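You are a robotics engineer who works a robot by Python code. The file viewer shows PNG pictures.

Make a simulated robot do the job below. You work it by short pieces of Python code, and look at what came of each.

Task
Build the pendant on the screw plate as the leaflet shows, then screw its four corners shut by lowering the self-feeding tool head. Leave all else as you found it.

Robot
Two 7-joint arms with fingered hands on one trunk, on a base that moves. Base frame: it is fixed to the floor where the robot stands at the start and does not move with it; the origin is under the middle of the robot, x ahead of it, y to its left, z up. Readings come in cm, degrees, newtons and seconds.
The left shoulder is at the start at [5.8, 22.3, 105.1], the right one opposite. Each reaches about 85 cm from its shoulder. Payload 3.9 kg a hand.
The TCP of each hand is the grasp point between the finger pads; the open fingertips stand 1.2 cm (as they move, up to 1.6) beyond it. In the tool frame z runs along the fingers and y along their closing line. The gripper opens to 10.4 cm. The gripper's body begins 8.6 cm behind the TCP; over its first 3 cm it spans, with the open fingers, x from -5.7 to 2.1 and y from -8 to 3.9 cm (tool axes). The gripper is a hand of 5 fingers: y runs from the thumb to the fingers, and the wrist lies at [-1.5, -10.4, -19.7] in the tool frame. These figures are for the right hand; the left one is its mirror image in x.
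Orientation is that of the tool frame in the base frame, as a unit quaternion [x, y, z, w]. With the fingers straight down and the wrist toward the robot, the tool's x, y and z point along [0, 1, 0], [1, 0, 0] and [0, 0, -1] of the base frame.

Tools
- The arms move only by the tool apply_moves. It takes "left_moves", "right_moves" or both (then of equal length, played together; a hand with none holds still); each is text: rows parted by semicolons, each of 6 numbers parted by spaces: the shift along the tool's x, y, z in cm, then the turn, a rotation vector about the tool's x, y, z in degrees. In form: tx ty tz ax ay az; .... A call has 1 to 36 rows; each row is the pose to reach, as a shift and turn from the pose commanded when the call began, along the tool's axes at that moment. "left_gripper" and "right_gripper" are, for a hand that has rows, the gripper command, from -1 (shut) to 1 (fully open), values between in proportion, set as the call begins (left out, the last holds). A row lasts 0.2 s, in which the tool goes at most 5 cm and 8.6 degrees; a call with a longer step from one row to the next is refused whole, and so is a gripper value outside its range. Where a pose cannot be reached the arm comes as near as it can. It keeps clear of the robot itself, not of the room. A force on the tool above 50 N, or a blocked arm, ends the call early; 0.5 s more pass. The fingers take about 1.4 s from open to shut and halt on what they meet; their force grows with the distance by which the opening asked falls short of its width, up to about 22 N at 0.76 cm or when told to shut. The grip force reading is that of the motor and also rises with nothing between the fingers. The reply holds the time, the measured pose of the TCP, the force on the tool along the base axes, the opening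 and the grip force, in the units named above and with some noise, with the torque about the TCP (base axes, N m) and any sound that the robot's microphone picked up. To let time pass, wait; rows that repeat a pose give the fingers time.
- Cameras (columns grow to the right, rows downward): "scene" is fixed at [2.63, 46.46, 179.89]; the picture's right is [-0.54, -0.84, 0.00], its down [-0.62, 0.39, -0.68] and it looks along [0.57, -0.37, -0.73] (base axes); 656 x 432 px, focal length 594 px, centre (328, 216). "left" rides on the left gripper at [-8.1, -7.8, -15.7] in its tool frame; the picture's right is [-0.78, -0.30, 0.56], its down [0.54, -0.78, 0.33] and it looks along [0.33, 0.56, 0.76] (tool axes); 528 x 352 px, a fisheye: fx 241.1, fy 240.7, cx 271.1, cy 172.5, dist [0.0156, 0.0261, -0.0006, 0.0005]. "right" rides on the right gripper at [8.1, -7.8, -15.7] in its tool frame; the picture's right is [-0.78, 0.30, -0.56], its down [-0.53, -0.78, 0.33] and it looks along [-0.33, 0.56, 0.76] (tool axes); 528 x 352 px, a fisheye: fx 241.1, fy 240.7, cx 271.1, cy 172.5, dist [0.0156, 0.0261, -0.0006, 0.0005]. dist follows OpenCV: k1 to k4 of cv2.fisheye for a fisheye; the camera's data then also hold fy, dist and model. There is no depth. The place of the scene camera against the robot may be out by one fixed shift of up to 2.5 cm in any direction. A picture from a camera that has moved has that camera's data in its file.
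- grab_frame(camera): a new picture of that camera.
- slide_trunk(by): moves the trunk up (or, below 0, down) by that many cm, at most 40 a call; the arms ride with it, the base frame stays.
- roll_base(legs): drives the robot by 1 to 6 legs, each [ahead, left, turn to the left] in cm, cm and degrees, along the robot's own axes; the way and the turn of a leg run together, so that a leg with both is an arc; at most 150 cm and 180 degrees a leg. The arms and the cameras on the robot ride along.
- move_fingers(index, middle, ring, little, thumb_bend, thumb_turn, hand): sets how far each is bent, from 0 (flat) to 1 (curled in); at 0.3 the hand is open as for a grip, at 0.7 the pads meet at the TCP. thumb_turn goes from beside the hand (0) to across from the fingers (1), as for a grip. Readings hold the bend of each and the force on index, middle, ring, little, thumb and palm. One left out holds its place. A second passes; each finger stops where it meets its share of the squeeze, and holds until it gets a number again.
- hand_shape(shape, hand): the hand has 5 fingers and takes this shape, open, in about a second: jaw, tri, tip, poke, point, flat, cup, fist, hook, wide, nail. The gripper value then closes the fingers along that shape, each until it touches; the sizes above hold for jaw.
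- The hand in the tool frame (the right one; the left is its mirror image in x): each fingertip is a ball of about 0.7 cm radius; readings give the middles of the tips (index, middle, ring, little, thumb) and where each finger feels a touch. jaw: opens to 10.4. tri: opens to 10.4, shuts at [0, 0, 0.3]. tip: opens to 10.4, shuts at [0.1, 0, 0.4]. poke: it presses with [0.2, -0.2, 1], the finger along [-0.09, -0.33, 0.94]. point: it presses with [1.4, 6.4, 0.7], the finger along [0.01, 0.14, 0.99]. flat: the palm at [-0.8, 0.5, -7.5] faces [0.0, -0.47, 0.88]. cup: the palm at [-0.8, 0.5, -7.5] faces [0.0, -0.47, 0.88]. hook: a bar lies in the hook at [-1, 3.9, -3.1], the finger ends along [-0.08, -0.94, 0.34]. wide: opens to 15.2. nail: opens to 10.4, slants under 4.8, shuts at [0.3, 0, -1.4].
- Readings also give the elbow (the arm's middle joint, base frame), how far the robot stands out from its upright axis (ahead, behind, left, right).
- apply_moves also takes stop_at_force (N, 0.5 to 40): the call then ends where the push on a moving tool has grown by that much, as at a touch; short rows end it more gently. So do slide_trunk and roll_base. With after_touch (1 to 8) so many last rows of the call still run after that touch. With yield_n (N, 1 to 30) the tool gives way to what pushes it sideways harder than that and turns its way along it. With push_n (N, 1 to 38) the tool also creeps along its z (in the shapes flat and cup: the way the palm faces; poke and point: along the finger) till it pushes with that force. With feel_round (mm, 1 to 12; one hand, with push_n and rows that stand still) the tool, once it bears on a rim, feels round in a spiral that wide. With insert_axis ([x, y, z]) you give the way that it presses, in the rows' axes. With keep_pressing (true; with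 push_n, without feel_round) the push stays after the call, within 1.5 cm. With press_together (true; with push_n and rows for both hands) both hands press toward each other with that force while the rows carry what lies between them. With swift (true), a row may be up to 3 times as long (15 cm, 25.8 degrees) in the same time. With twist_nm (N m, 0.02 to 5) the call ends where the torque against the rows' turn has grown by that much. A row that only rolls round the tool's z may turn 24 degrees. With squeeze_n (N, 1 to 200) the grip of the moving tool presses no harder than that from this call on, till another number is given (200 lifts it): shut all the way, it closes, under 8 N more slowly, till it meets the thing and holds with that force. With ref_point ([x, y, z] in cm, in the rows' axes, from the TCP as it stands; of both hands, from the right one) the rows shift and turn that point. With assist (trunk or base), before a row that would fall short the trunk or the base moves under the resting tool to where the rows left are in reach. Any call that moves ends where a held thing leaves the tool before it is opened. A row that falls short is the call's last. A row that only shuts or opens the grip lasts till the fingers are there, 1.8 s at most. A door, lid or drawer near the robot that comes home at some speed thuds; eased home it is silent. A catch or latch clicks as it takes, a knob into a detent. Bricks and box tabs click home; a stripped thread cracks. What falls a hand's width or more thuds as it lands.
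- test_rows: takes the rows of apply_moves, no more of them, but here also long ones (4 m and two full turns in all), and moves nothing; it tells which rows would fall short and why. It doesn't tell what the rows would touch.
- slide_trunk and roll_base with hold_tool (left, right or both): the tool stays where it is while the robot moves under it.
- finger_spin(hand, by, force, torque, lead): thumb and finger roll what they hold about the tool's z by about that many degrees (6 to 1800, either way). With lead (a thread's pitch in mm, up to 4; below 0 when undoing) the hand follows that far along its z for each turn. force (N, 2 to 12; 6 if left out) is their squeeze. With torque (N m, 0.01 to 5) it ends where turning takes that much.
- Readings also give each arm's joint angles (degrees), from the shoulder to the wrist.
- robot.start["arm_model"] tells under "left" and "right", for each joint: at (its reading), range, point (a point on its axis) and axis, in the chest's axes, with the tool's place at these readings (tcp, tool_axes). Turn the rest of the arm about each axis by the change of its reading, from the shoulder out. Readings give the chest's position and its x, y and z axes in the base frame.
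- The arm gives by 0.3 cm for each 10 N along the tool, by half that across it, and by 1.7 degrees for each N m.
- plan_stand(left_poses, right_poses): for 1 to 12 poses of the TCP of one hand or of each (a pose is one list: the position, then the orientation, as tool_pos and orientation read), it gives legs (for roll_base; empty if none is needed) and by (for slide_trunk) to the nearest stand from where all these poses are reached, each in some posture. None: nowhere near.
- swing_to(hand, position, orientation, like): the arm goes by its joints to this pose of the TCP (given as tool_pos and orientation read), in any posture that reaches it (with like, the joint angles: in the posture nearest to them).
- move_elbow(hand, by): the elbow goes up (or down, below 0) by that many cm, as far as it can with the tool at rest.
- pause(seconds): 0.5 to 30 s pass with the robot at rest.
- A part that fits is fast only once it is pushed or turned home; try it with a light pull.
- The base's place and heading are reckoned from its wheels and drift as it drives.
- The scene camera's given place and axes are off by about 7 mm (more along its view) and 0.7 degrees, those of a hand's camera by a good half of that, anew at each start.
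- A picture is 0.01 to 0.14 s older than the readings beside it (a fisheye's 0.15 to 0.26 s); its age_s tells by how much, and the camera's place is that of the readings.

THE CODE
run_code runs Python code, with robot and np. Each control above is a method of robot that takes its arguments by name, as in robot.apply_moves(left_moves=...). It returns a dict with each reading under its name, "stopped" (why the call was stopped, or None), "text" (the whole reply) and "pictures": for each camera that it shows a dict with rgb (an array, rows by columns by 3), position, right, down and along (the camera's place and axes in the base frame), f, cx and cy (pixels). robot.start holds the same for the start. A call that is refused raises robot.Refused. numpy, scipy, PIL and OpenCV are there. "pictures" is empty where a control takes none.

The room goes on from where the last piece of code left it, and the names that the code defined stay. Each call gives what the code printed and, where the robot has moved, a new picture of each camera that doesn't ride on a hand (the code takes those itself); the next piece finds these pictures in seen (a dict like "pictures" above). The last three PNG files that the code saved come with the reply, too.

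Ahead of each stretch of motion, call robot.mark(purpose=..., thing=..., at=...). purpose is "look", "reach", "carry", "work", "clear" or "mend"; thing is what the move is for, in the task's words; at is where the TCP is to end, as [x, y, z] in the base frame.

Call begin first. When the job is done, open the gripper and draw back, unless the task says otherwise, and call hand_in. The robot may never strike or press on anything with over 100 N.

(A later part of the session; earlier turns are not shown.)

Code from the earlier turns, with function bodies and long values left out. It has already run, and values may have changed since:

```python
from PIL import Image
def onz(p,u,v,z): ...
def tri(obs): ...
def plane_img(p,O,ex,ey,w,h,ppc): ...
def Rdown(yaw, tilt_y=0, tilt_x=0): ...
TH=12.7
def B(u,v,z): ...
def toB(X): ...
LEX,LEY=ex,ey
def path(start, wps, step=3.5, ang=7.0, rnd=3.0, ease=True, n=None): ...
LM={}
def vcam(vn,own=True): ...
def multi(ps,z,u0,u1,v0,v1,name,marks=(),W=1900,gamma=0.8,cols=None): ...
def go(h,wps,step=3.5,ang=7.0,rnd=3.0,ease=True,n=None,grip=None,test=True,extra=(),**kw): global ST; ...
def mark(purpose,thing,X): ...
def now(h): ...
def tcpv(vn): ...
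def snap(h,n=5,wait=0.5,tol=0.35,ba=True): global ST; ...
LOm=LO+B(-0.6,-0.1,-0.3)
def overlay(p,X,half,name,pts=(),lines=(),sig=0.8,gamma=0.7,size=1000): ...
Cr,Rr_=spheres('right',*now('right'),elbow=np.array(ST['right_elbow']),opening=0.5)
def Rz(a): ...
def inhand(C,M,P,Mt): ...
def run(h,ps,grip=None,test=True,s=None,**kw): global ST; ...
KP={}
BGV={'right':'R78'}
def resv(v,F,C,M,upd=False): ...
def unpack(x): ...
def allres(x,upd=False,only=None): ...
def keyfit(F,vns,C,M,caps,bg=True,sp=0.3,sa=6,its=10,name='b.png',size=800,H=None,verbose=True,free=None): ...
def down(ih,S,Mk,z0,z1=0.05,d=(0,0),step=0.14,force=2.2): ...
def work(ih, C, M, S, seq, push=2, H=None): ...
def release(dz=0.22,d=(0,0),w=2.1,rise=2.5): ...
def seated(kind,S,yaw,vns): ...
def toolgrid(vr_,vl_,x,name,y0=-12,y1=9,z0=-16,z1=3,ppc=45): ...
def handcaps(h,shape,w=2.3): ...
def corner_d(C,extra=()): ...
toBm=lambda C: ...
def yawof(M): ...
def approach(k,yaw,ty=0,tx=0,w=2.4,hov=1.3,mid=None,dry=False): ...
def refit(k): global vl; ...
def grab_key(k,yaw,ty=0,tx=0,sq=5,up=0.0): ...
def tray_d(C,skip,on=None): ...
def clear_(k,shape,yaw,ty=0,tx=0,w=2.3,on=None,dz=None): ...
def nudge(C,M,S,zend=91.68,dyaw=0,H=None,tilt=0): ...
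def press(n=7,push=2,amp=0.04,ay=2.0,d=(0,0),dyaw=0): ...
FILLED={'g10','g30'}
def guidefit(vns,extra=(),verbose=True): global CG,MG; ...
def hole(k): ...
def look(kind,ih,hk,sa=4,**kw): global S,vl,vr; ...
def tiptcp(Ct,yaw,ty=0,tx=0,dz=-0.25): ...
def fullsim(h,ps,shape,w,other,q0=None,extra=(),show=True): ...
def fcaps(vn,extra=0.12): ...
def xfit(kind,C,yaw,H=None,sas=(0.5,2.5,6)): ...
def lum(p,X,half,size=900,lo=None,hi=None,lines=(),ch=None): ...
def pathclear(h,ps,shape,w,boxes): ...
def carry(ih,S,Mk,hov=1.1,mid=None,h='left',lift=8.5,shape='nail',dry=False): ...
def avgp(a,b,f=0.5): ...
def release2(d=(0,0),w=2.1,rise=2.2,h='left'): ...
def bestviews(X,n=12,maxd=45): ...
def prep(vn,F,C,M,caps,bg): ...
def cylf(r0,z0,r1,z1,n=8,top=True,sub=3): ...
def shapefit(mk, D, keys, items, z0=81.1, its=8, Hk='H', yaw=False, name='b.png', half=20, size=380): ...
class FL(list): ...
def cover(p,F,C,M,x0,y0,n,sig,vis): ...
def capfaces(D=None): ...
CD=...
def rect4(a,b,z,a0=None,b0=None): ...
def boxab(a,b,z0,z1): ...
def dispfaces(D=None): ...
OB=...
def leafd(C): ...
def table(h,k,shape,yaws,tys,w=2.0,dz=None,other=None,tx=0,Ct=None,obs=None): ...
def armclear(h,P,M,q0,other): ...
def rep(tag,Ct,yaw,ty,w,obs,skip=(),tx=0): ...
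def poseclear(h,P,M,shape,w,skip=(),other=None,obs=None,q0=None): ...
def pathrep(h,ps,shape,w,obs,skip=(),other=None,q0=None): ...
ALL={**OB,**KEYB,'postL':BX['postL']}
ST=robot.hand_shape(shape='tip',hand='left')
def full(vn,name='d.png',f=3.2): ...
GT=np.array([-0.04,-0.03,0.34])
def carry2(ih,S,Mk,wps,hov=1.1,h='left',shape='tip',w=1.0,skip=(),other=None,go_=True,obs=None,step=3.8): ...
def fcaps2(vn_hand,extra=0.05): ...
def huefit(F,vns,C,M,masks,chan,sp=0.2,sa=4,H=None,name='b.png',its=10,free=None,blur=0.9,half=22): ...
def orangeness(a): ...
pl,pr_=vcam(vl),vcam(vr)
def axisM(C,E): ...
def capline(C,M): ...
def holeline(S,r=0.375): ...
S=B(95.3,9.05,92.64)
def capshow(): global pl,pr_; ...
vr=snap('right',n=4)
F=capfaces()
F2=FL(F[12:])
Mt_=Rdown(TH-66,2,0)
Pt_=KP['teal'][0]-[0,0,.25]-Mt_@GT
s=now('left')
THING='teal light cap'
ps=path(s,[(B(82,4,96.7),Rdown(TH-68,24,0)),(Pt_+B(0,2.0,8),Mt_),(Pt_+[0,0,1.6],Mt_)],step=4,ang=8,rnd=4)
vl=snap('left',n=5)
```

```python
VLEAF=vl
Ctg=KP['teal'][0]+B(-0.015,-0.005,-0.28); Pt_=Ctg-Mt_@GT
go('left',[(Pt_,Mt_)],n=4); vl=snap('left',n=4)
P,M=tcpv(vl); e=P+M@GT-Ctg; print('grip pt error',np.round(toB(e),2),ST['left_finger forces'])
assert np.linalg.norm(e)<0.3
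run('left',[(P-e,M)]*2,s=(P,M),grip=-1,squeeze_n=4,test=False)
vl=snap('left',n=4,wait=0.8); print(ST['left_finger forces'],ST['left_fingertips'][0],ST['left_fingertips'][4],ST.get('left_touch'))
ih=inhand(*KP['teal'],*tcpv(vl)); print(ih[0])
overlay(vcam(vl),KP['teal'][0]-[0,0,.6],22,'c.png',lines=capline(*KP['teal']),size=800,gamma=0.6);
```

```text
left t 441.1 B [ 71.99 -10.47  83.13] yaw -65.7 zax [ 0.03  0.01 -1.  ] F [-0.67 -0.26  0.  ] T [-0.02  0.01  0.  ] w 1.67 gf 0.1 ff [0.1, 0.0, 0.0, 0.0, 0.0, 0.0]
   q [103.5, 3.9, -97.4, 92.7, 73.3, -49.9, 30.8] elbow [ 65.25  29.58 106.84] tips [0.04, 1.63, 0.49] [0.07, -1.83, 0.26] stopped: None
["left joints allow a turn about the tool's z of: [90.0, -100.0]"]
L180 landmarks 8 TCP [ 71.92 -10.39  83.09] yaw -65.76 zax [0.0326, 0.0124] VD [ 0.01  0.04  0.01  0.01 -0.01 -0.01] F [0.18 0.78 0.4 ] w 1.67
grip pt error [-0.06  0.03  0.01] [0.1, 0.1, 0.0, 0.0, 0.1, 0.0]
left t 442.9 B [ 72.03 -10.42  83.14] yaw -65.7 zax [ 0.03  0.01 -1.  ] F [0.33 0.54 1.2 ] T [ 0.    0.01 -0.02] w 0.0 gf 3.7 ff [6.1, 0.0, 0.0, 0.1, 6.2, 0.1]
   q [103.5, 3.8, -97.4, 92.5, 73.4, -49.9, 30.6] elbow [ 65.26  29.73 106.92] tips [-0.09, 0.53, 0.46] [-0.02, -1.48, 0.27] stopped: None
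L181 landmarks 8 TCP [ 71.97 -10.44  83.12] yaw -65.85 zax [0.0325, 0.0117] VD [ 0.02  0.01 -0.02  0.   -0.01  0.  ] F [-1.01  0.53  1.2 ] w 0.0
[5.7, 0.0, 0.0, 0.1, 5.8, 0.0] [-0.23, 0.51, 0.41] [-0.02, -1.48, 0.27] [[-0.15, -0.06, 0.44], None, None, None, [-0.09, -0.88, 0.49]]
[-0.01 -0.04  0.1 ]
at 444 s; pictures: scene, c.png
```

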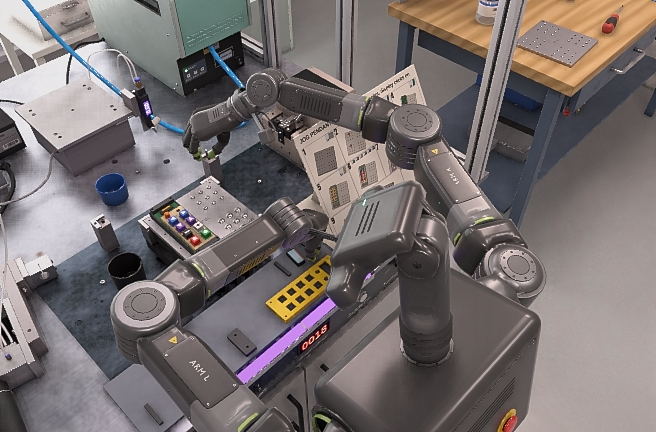

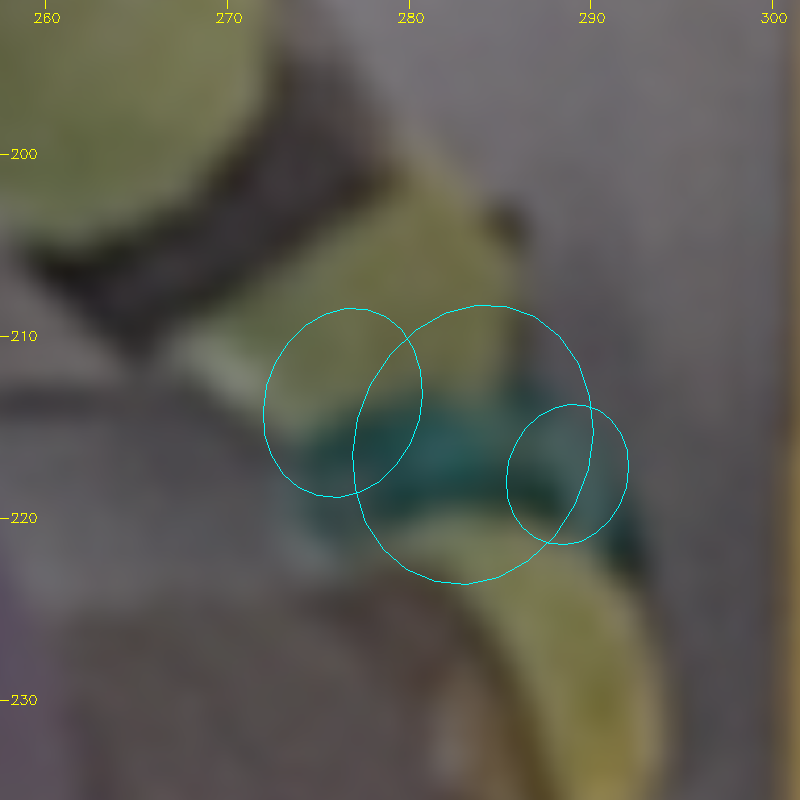

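```python
ih=(np.array([-0.1,-0.48,0.1]),ih[1]); LM['Ggr0']['gone']=True
OB.pop('teal'); ALL.pop('teal')
S=B(95.29,6.44,92.7); P,M=now('left'); HC=1.92
carry2(ih,S,Rz(3)@KP['teal'][1],[(P+B(-0.3,1.5,6),0),(B(76,-1,95.5),0.2),(B(86,6,97.3),0.6)],other=(Cr,Rr_),hov=1.15)
vl=snap('left',n=5); vr=snap('right',n=5,wait=0)
C,M=capshow(); print(ST['left_fingertips'][0],ST['left_fingertips'][4],ST.get('left_touch'))
```

```text
15 {'ik': (np.float64(-0.02), 12), 'k00': (0.77, 14), 'capL': (0.89, 14), 'postR': (1.11, 0), 'k01': (1.21, 14), 'leaf': (1.26, 0), 'guide': (1.28, 14), 'cover': (1.5, 0), 'disp': (1.75, 0), 'strip2': (1.85, 0), 'tray': (2.39, 0), 'wall': (2.52, 14), 'k10': (2.93, 10), 'k20': (3.09, 9), 'k11': (3.14, 10), 'k30': (3.17, 8), 'k21': (3.3, 9), 'fixt': (3.47, 14), 'k31': (3.5, 8)} [106   5 -82  37 105 -67 -33]
left t 447.8 B [95.58  6.13 93.87] yaw -63.1 zax [ 0.03  0.01 -1.  ] F [0.21 0.47 0.3 ] T [-0.03  0.02  0.02] w 0.0 gf 4.1 ff [5.4, 0.1, 0.1, 0.1, 5.5, 0.1]
   q [106.0, 5.6, -80.5, 38.7, 102.9, -67.7, -32.0] elbow [ 65.43  30.47 108.49] tips [-0.23, 0.51, 0.41] [-0.12, -1.47, 0.44] stopped: None
L182 landmarks 9 TCP [95.59  6.14 93.9 ] yaw -63.07 zax [0.0312, 0.0143] VD [ 0.01 -0.02 -0.01  0.01  0.03  0.03] F [ 0.46  0.2  -0.6 ] w 0.0
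R183 landmarks 4 TCP [100.66  -5.63  96.18] yaw 63.47 zax [0.3382, 0.0629] VD [-0.06  0.03  0.03  0.01  0.02  0.  ] F [0.53 0.09 1.1 ] w 1.15
pred top [95.29  6.52 93.79] end [95.28  6.52 91.87] [array([291.2, 221.4]), array([181.5, 100.4])] [5.3, 0.1, 0.1, 0.0, 5.4, 0.0] [-0.37, 0.05, -0.06]
[-0.23, 0.51, 0.41] [-0.12, -1.47, 0.44] [[-0.23, 0.11, 0.33], None, None, None, [-0.02, -0.91, 0.37]]
at 448 s; pictures: scene, b.png
```

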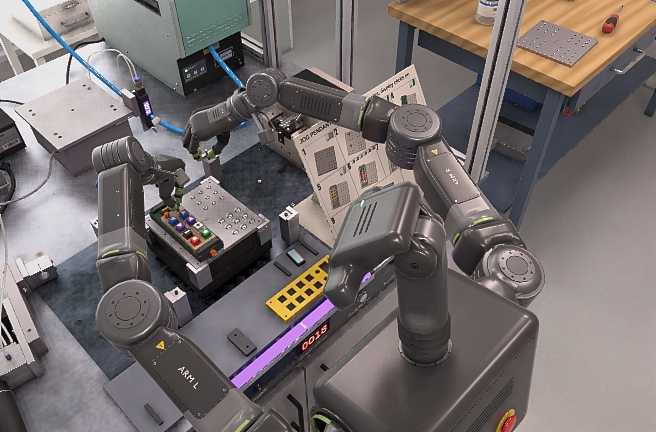

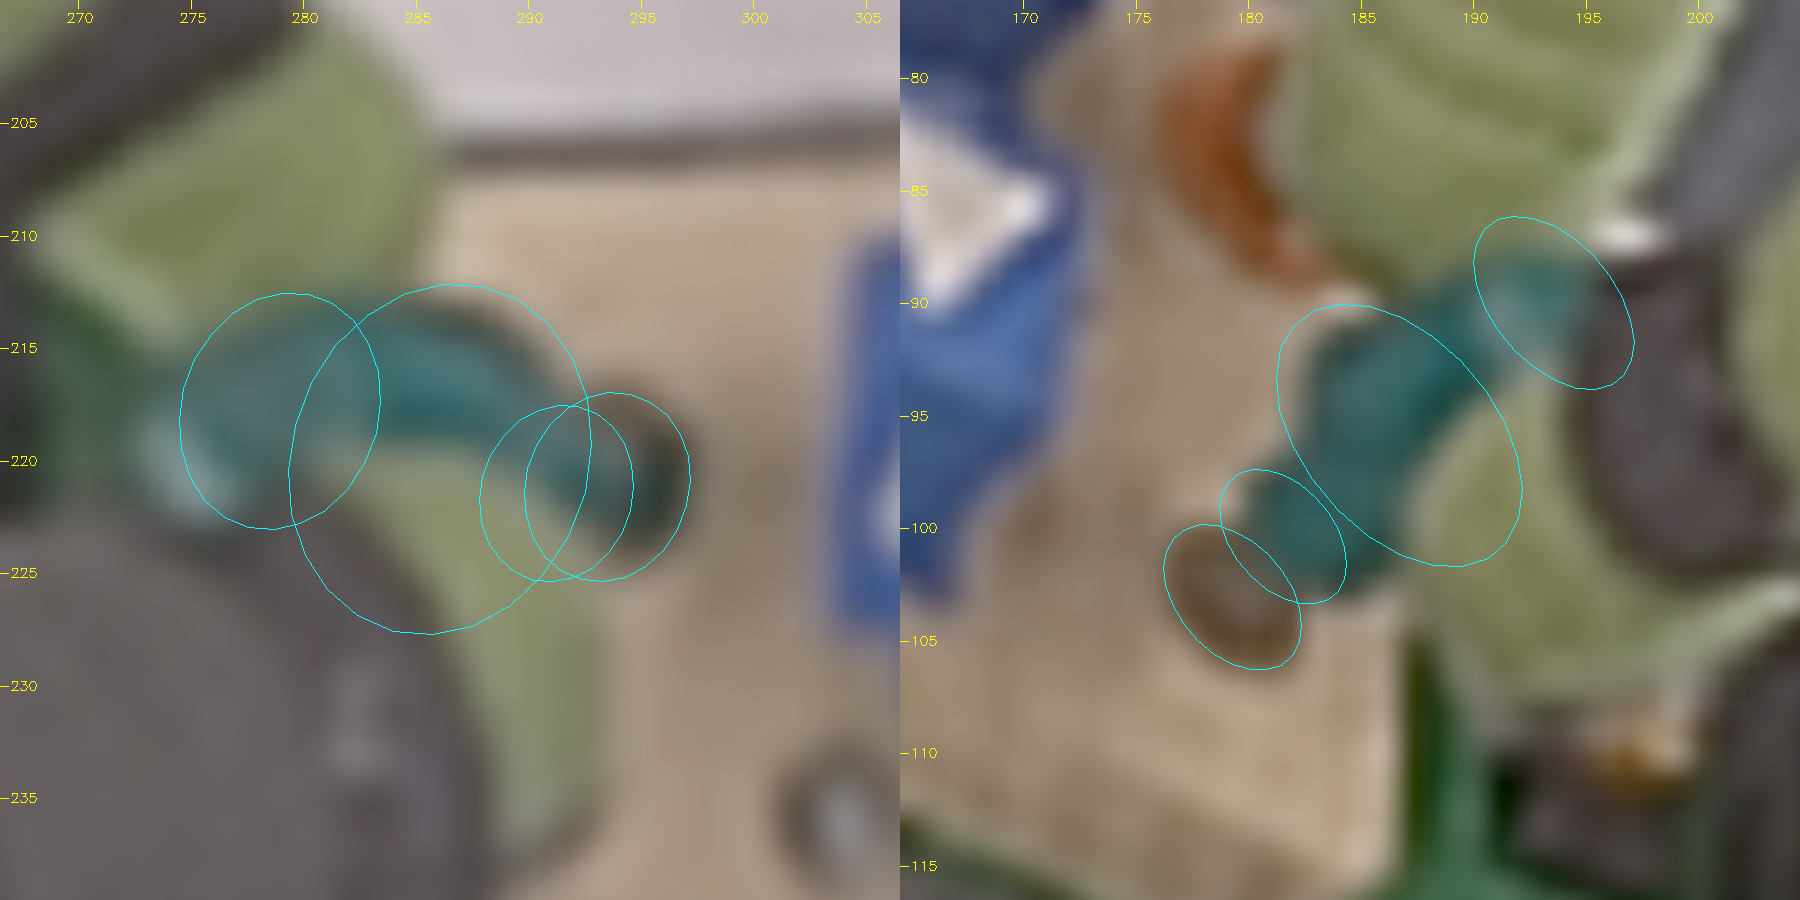

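```python
def tealness(a):
    s=a.sum(-1)+20; return np.clip(((a[...,2]-a[...,0])/s+0.09)/(0.09+0.12),0,1)
I,T=fcaps2(vl)
C1,M1=huefit(capfaces(),[vl,vr],C,M,[T,I],tealness,sa=2.5)
for ob in ([(pl,290.3,221.6),(pr_,182.5,100.3)],[(pl,277.3,218.2),(pr_,194,90)]):
    X,er=tri(ob); print(toB(X),er)
guidefit([vl,vr]); 
print(toB(onz(pr_,179.4,103.2,91.49)))
```

```text
hue [95.61  6.58 93.73] yaw 4.38, slope along a -5.72, along b -0.21 end [95.42  6.56 91.82] cost 0.57
[95.36  6.54 91.92] [array([-0.1, -0. ]), array([-0.1, -0. ])]
[95.39  6.56 93.8 ] [array([0.5, 0.1]), array([0.4, 0. ])]
guide [91.29  7.75 91.49] 0.0 []
[95.3   6.42 91.49]
at 448 s; pictures: b.png
```

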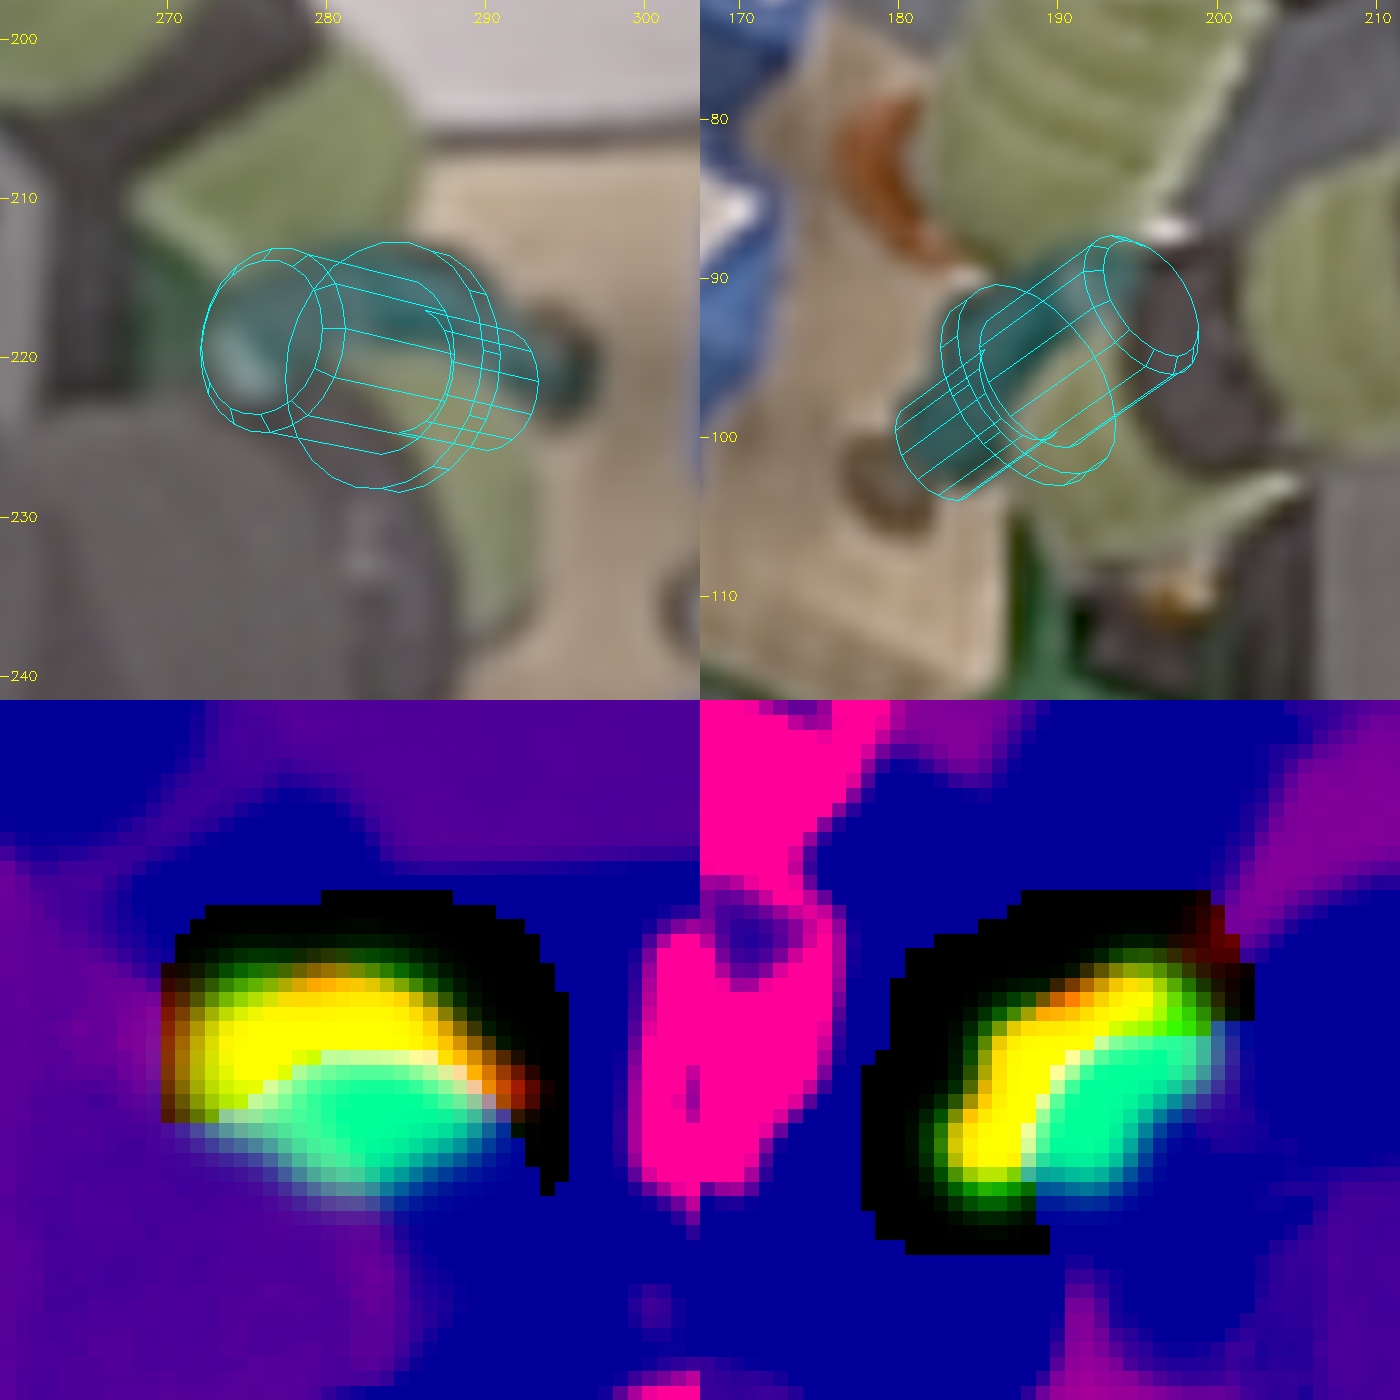

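```python
E=B(95.38,6.54,91.89); Ct=B(95.48,6.56,93.8); Mc=axisM(Ct,E); HC=np.linalg.norm(Ct-E); ih=inhand(Ct,Mc,*tcpv(vl))
S=B(95.3,6.43,92.7)
mark('work',THING,tcpv(vl)[0]+B(-0.1,-0.1,-1.05))
nudge(Ct,Mc,S,zend=91.66,H=HC,tilt=0.5)
vl=snap('left',n=5); vr=snap('right',n=5,wait=0)
C,M=capshow()
```

```text
nudge [-0.08 -0.11 -0.23]
left t 449.0 B [95.58  6.03 93.65] yaw -63.2 zax [ 0.05  0.02 -1.  ] F [0.47 0.71 0.  ] T [-0.01  0.02 -0.01] w 0.0 gf 4.3 ff [5.4, 0.0, 0.1, 0.0, 5.4, 0.1]
   q [106.1, 6.9, -83.2, 41.9, 103.8, -65.0, -30.8] elbow [ 64.89  31.27 108.76] tips [-0.28, 0.49, 0.46] [-0.12, -1.47, 0.44] stopped: None
L184 landmarks 7 TCP [95.46  5.99 93.72] yaw -63.12 zax [0.0544, 0.0201] VD [ 0.05  0.01 -0.04 -0.03 -0.03 -0.03] F [-0.25  0.26  0.8 ] w 0.0
R185 landmarks 6 TCP [100.64  -5.61  96.18] yaw 63.48 zax [0.3384, 0.0628] VD [-0.08  0.01  0.03  0.02  0.01  0.01] F [-0.08  0.12 -1.  ] w 1.15
pred top [95.35  6.41 93.63] end [95.29  6.4  91.71] [array([290.1, 221.6]), array([180.8, 102.4])] [5.3, 0.1, 0.1, 0.0, 5.3, 0.0] [-0.16, 0.04, 0.15]
at 450 s; pictures: scene, b.png
```

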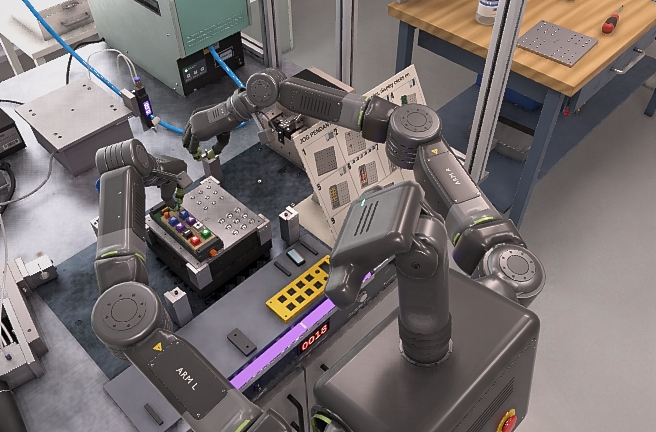

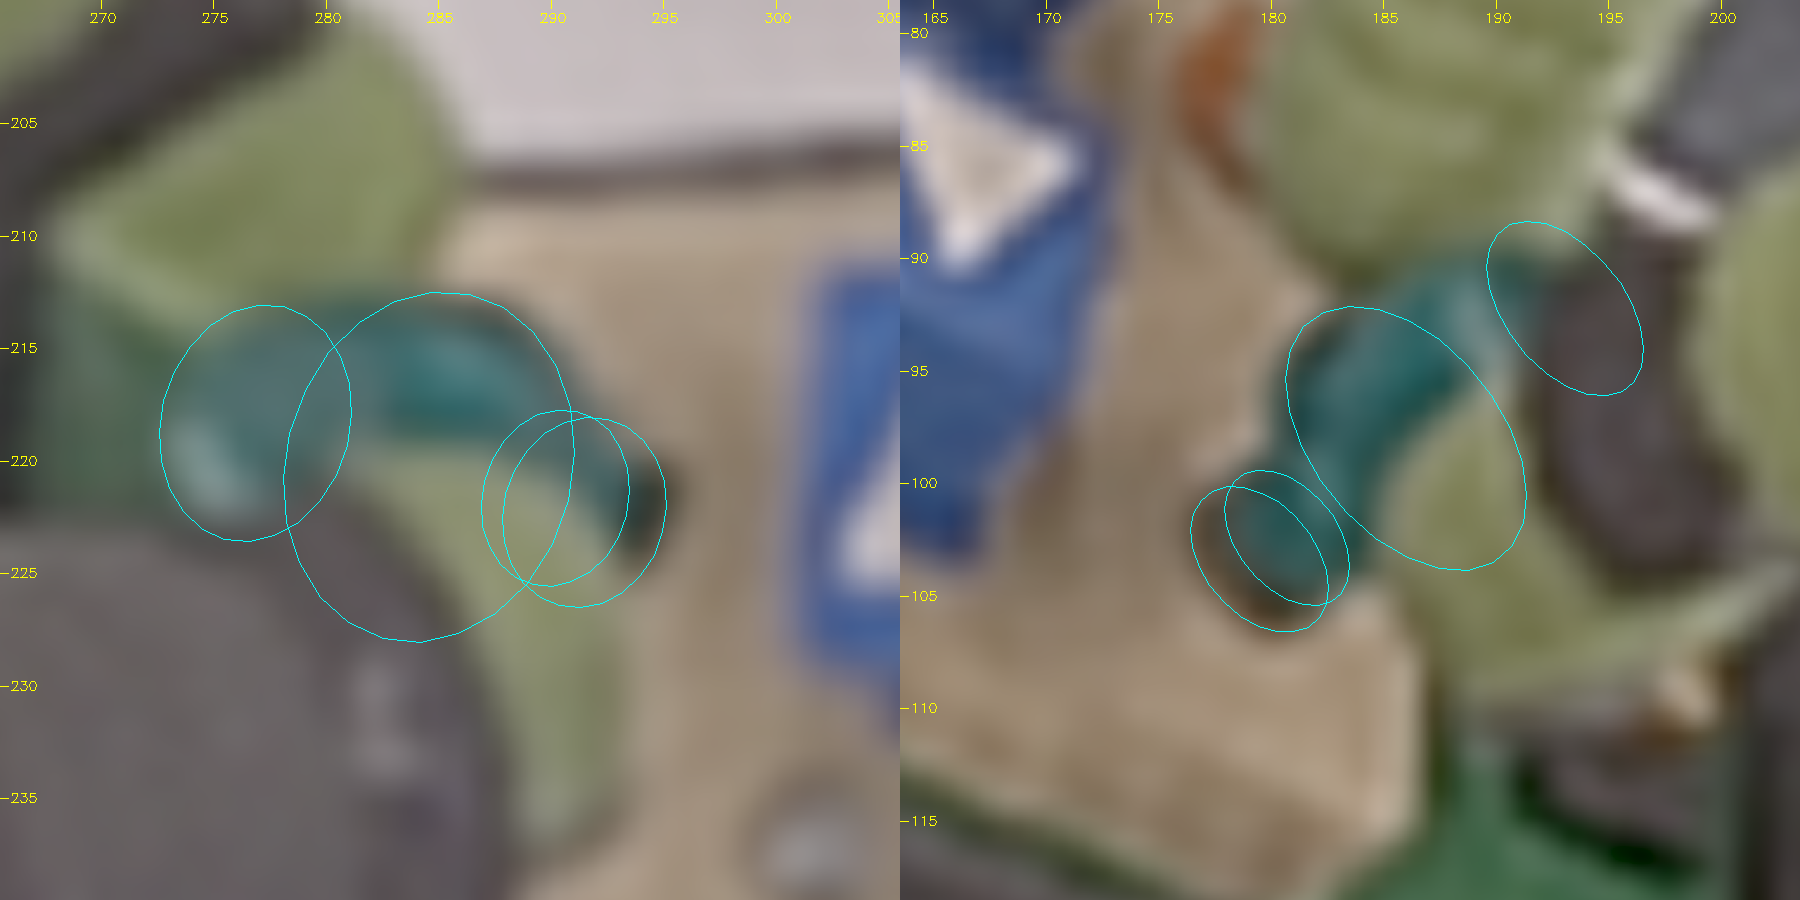

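```python
z=press(n=8,push=1.5,amp=0.03,ay=0,d=(0.0,0.02))
vl=snap('left',n=4); vr=snap('right',n=4,wait=0)
C,M=capshow(); print(ST.get('left_touch'))
```

```text
left t 451.6 B [95.52  5.79 93.2 ] yaw -63.1 zax [ 0.06  0.02 -1.  ] F [0.54 0.59 1.1 ] T [-0.03 -0.04  0.02] w 0.0 gf 4.1 ff [5.1, 0.0, 0.1, 0.0, 5.3, 0.0]
   q [105.6, 7.1, -83.1, 42.2, 103.5, -64.6, -30.8] elbow [ 64.98  31.52 107.99] tips [-0.17, 0.53, 0.45] [-0.12, -1.47, 0.44] stopped: None
sank 0.51
L186 landmarks 7 TCP [95.48  5.99 93.2 ] yaw -63.13 zax [0.0561, 0.0204] VD [-0.03  0.1   0.01  0.   -0.   -0.01] F [-0.41 -0.01 -0.1 ] w 0.0
R187 landmarks 5 TCP [100.66  -5.63  96.18] yaw 63.47 zax [0.3384, 0.0628] VD [-0.06  0.02  0.04  0.02  0.01  0.01] F [-0.44 -1.03  0.4 ] w 1.15
pred top [95.37  6.42 93.1 ] end [95.32  6.41 91.19] [array([290.1, 221.6]), array([177.8, 104.9])] [5.0, 0.0, 0.0, 0.0, 5.1, 0.1] [-0.11, 0.06, -0.14]
[[-0.22, 0.06, 0.4], None, None, None, [-0.07, -0.86, 0.41]]
at 453 s; pictures: scene, b.png
```

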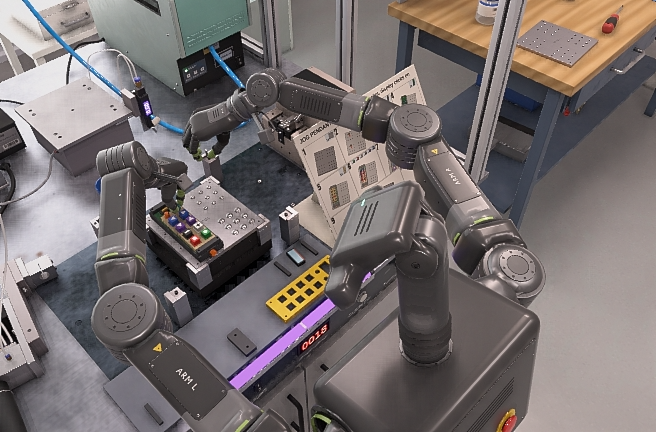

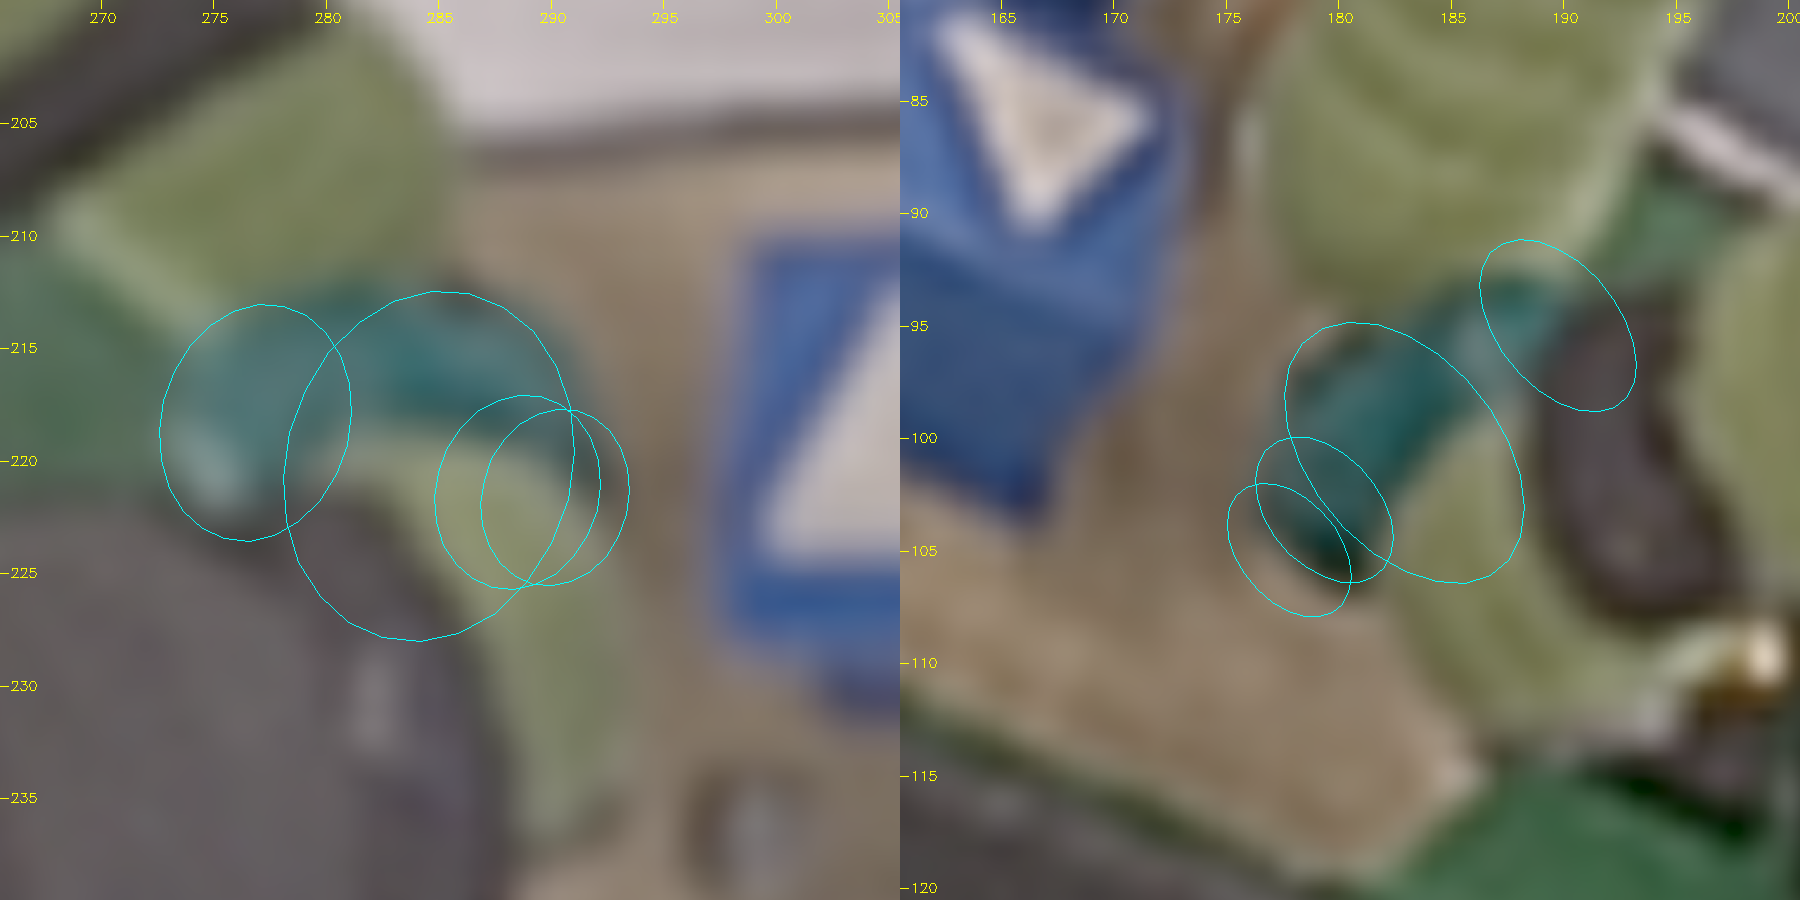

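```python
release(dz=0.25,d=(0,0),w=2.1,rise=2.8)
FILLED.add('gr0'); ALL['capR']=((94.8,5.95,0),(95.8,6.95,92.72))
vr=snap('right',n=6); vl=snap('left',wait=0,n=6); BGV['right']=vr
keyfit(F2,[vl,vr],S,Rz(TH),(),bg=False,sa=1,H=CD['H'])
multi([vcam(v) for v in (vl,vr,'L147','L178')],91.25,94.5,100.5,4,11.5,'c.png',cols=2)
p=vcam(VLEAF)
def leafimg(p,x0,y0,w,h,ppc=60):
    a=plane_img(p,LOm+LEX*x0+LEY*y0,LEX,LEY,w,h,ppc); return (np.clip(a/np.percentile(a,98),0,1)**1.0*255).astype(np.uint8)
Image.fromarray(leafimg(p,0,9,30,19.5,62)).save('d.png')
```

```text
left t 454.1 B [95.58  5.99 92.89] yaw -63.1 zax [ 0.06  0.02 -1.  ] F [-0.2   0.04 -1.  ] T [ 0.01 -0.01  0.  ] w 0.0 gf 4.1 ff [4.7, 0.1, 0.0, 0.1, 4.8, 0.0]
   q [105.3, 7.2, -83.2, 42.5, 103.4, -64.4, -30.8] elbow [ 65.26  31.59 108.13] tips [-0.17, 0.53, 0.45] [-0.18, -1.37, 0.3] stopped: None
left t 456.6 B [95.54  5.94 95.76] yaw -63.1 zax [ 0.05  0.02 -1.  ] F [-0.1 -0.9 -0.2] T [0.02 0.02 0.  ] w 2.12 gf 0.1 ff [0.0, 0.0, 0.0, 0.0, 0.0, 0.1]
   q [107.6, 6.0, -81.7, 39.8, 103.7, -67.3, -31.3] elbow [ 65.08  30.98 109.48] tips [-0.01, 1.73, 0.38] [0.01, -1.93, 0.3] stopped: None
R188 landmarks 5 TCP [100.66  -5.64  96.17] yaw 63.47 zax [0.3383, 0.0629] VD [-0.05  0.03  0.04  0.02  0.01  0.  ] F [-0.05  0.22  0.1 ] w 1.15
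L189 landmarks 9 TCP [95.49  6.03 95.7 ] yaw -63.12 zax [0.0555, 0.0201] VD [ 0.01  0.05  0.04 -0.01 -0.01 -0.01] F [-1.52 -0.38  0.  ] w 2.12
fit [95.3   6.51 92.65] yaw -0.56, slope along a -4.19, along b 1.23 end [95.16  6.55 90.74] cost 0.387
at 457 s; pictures: scene, b.png, c.png, d.png
```

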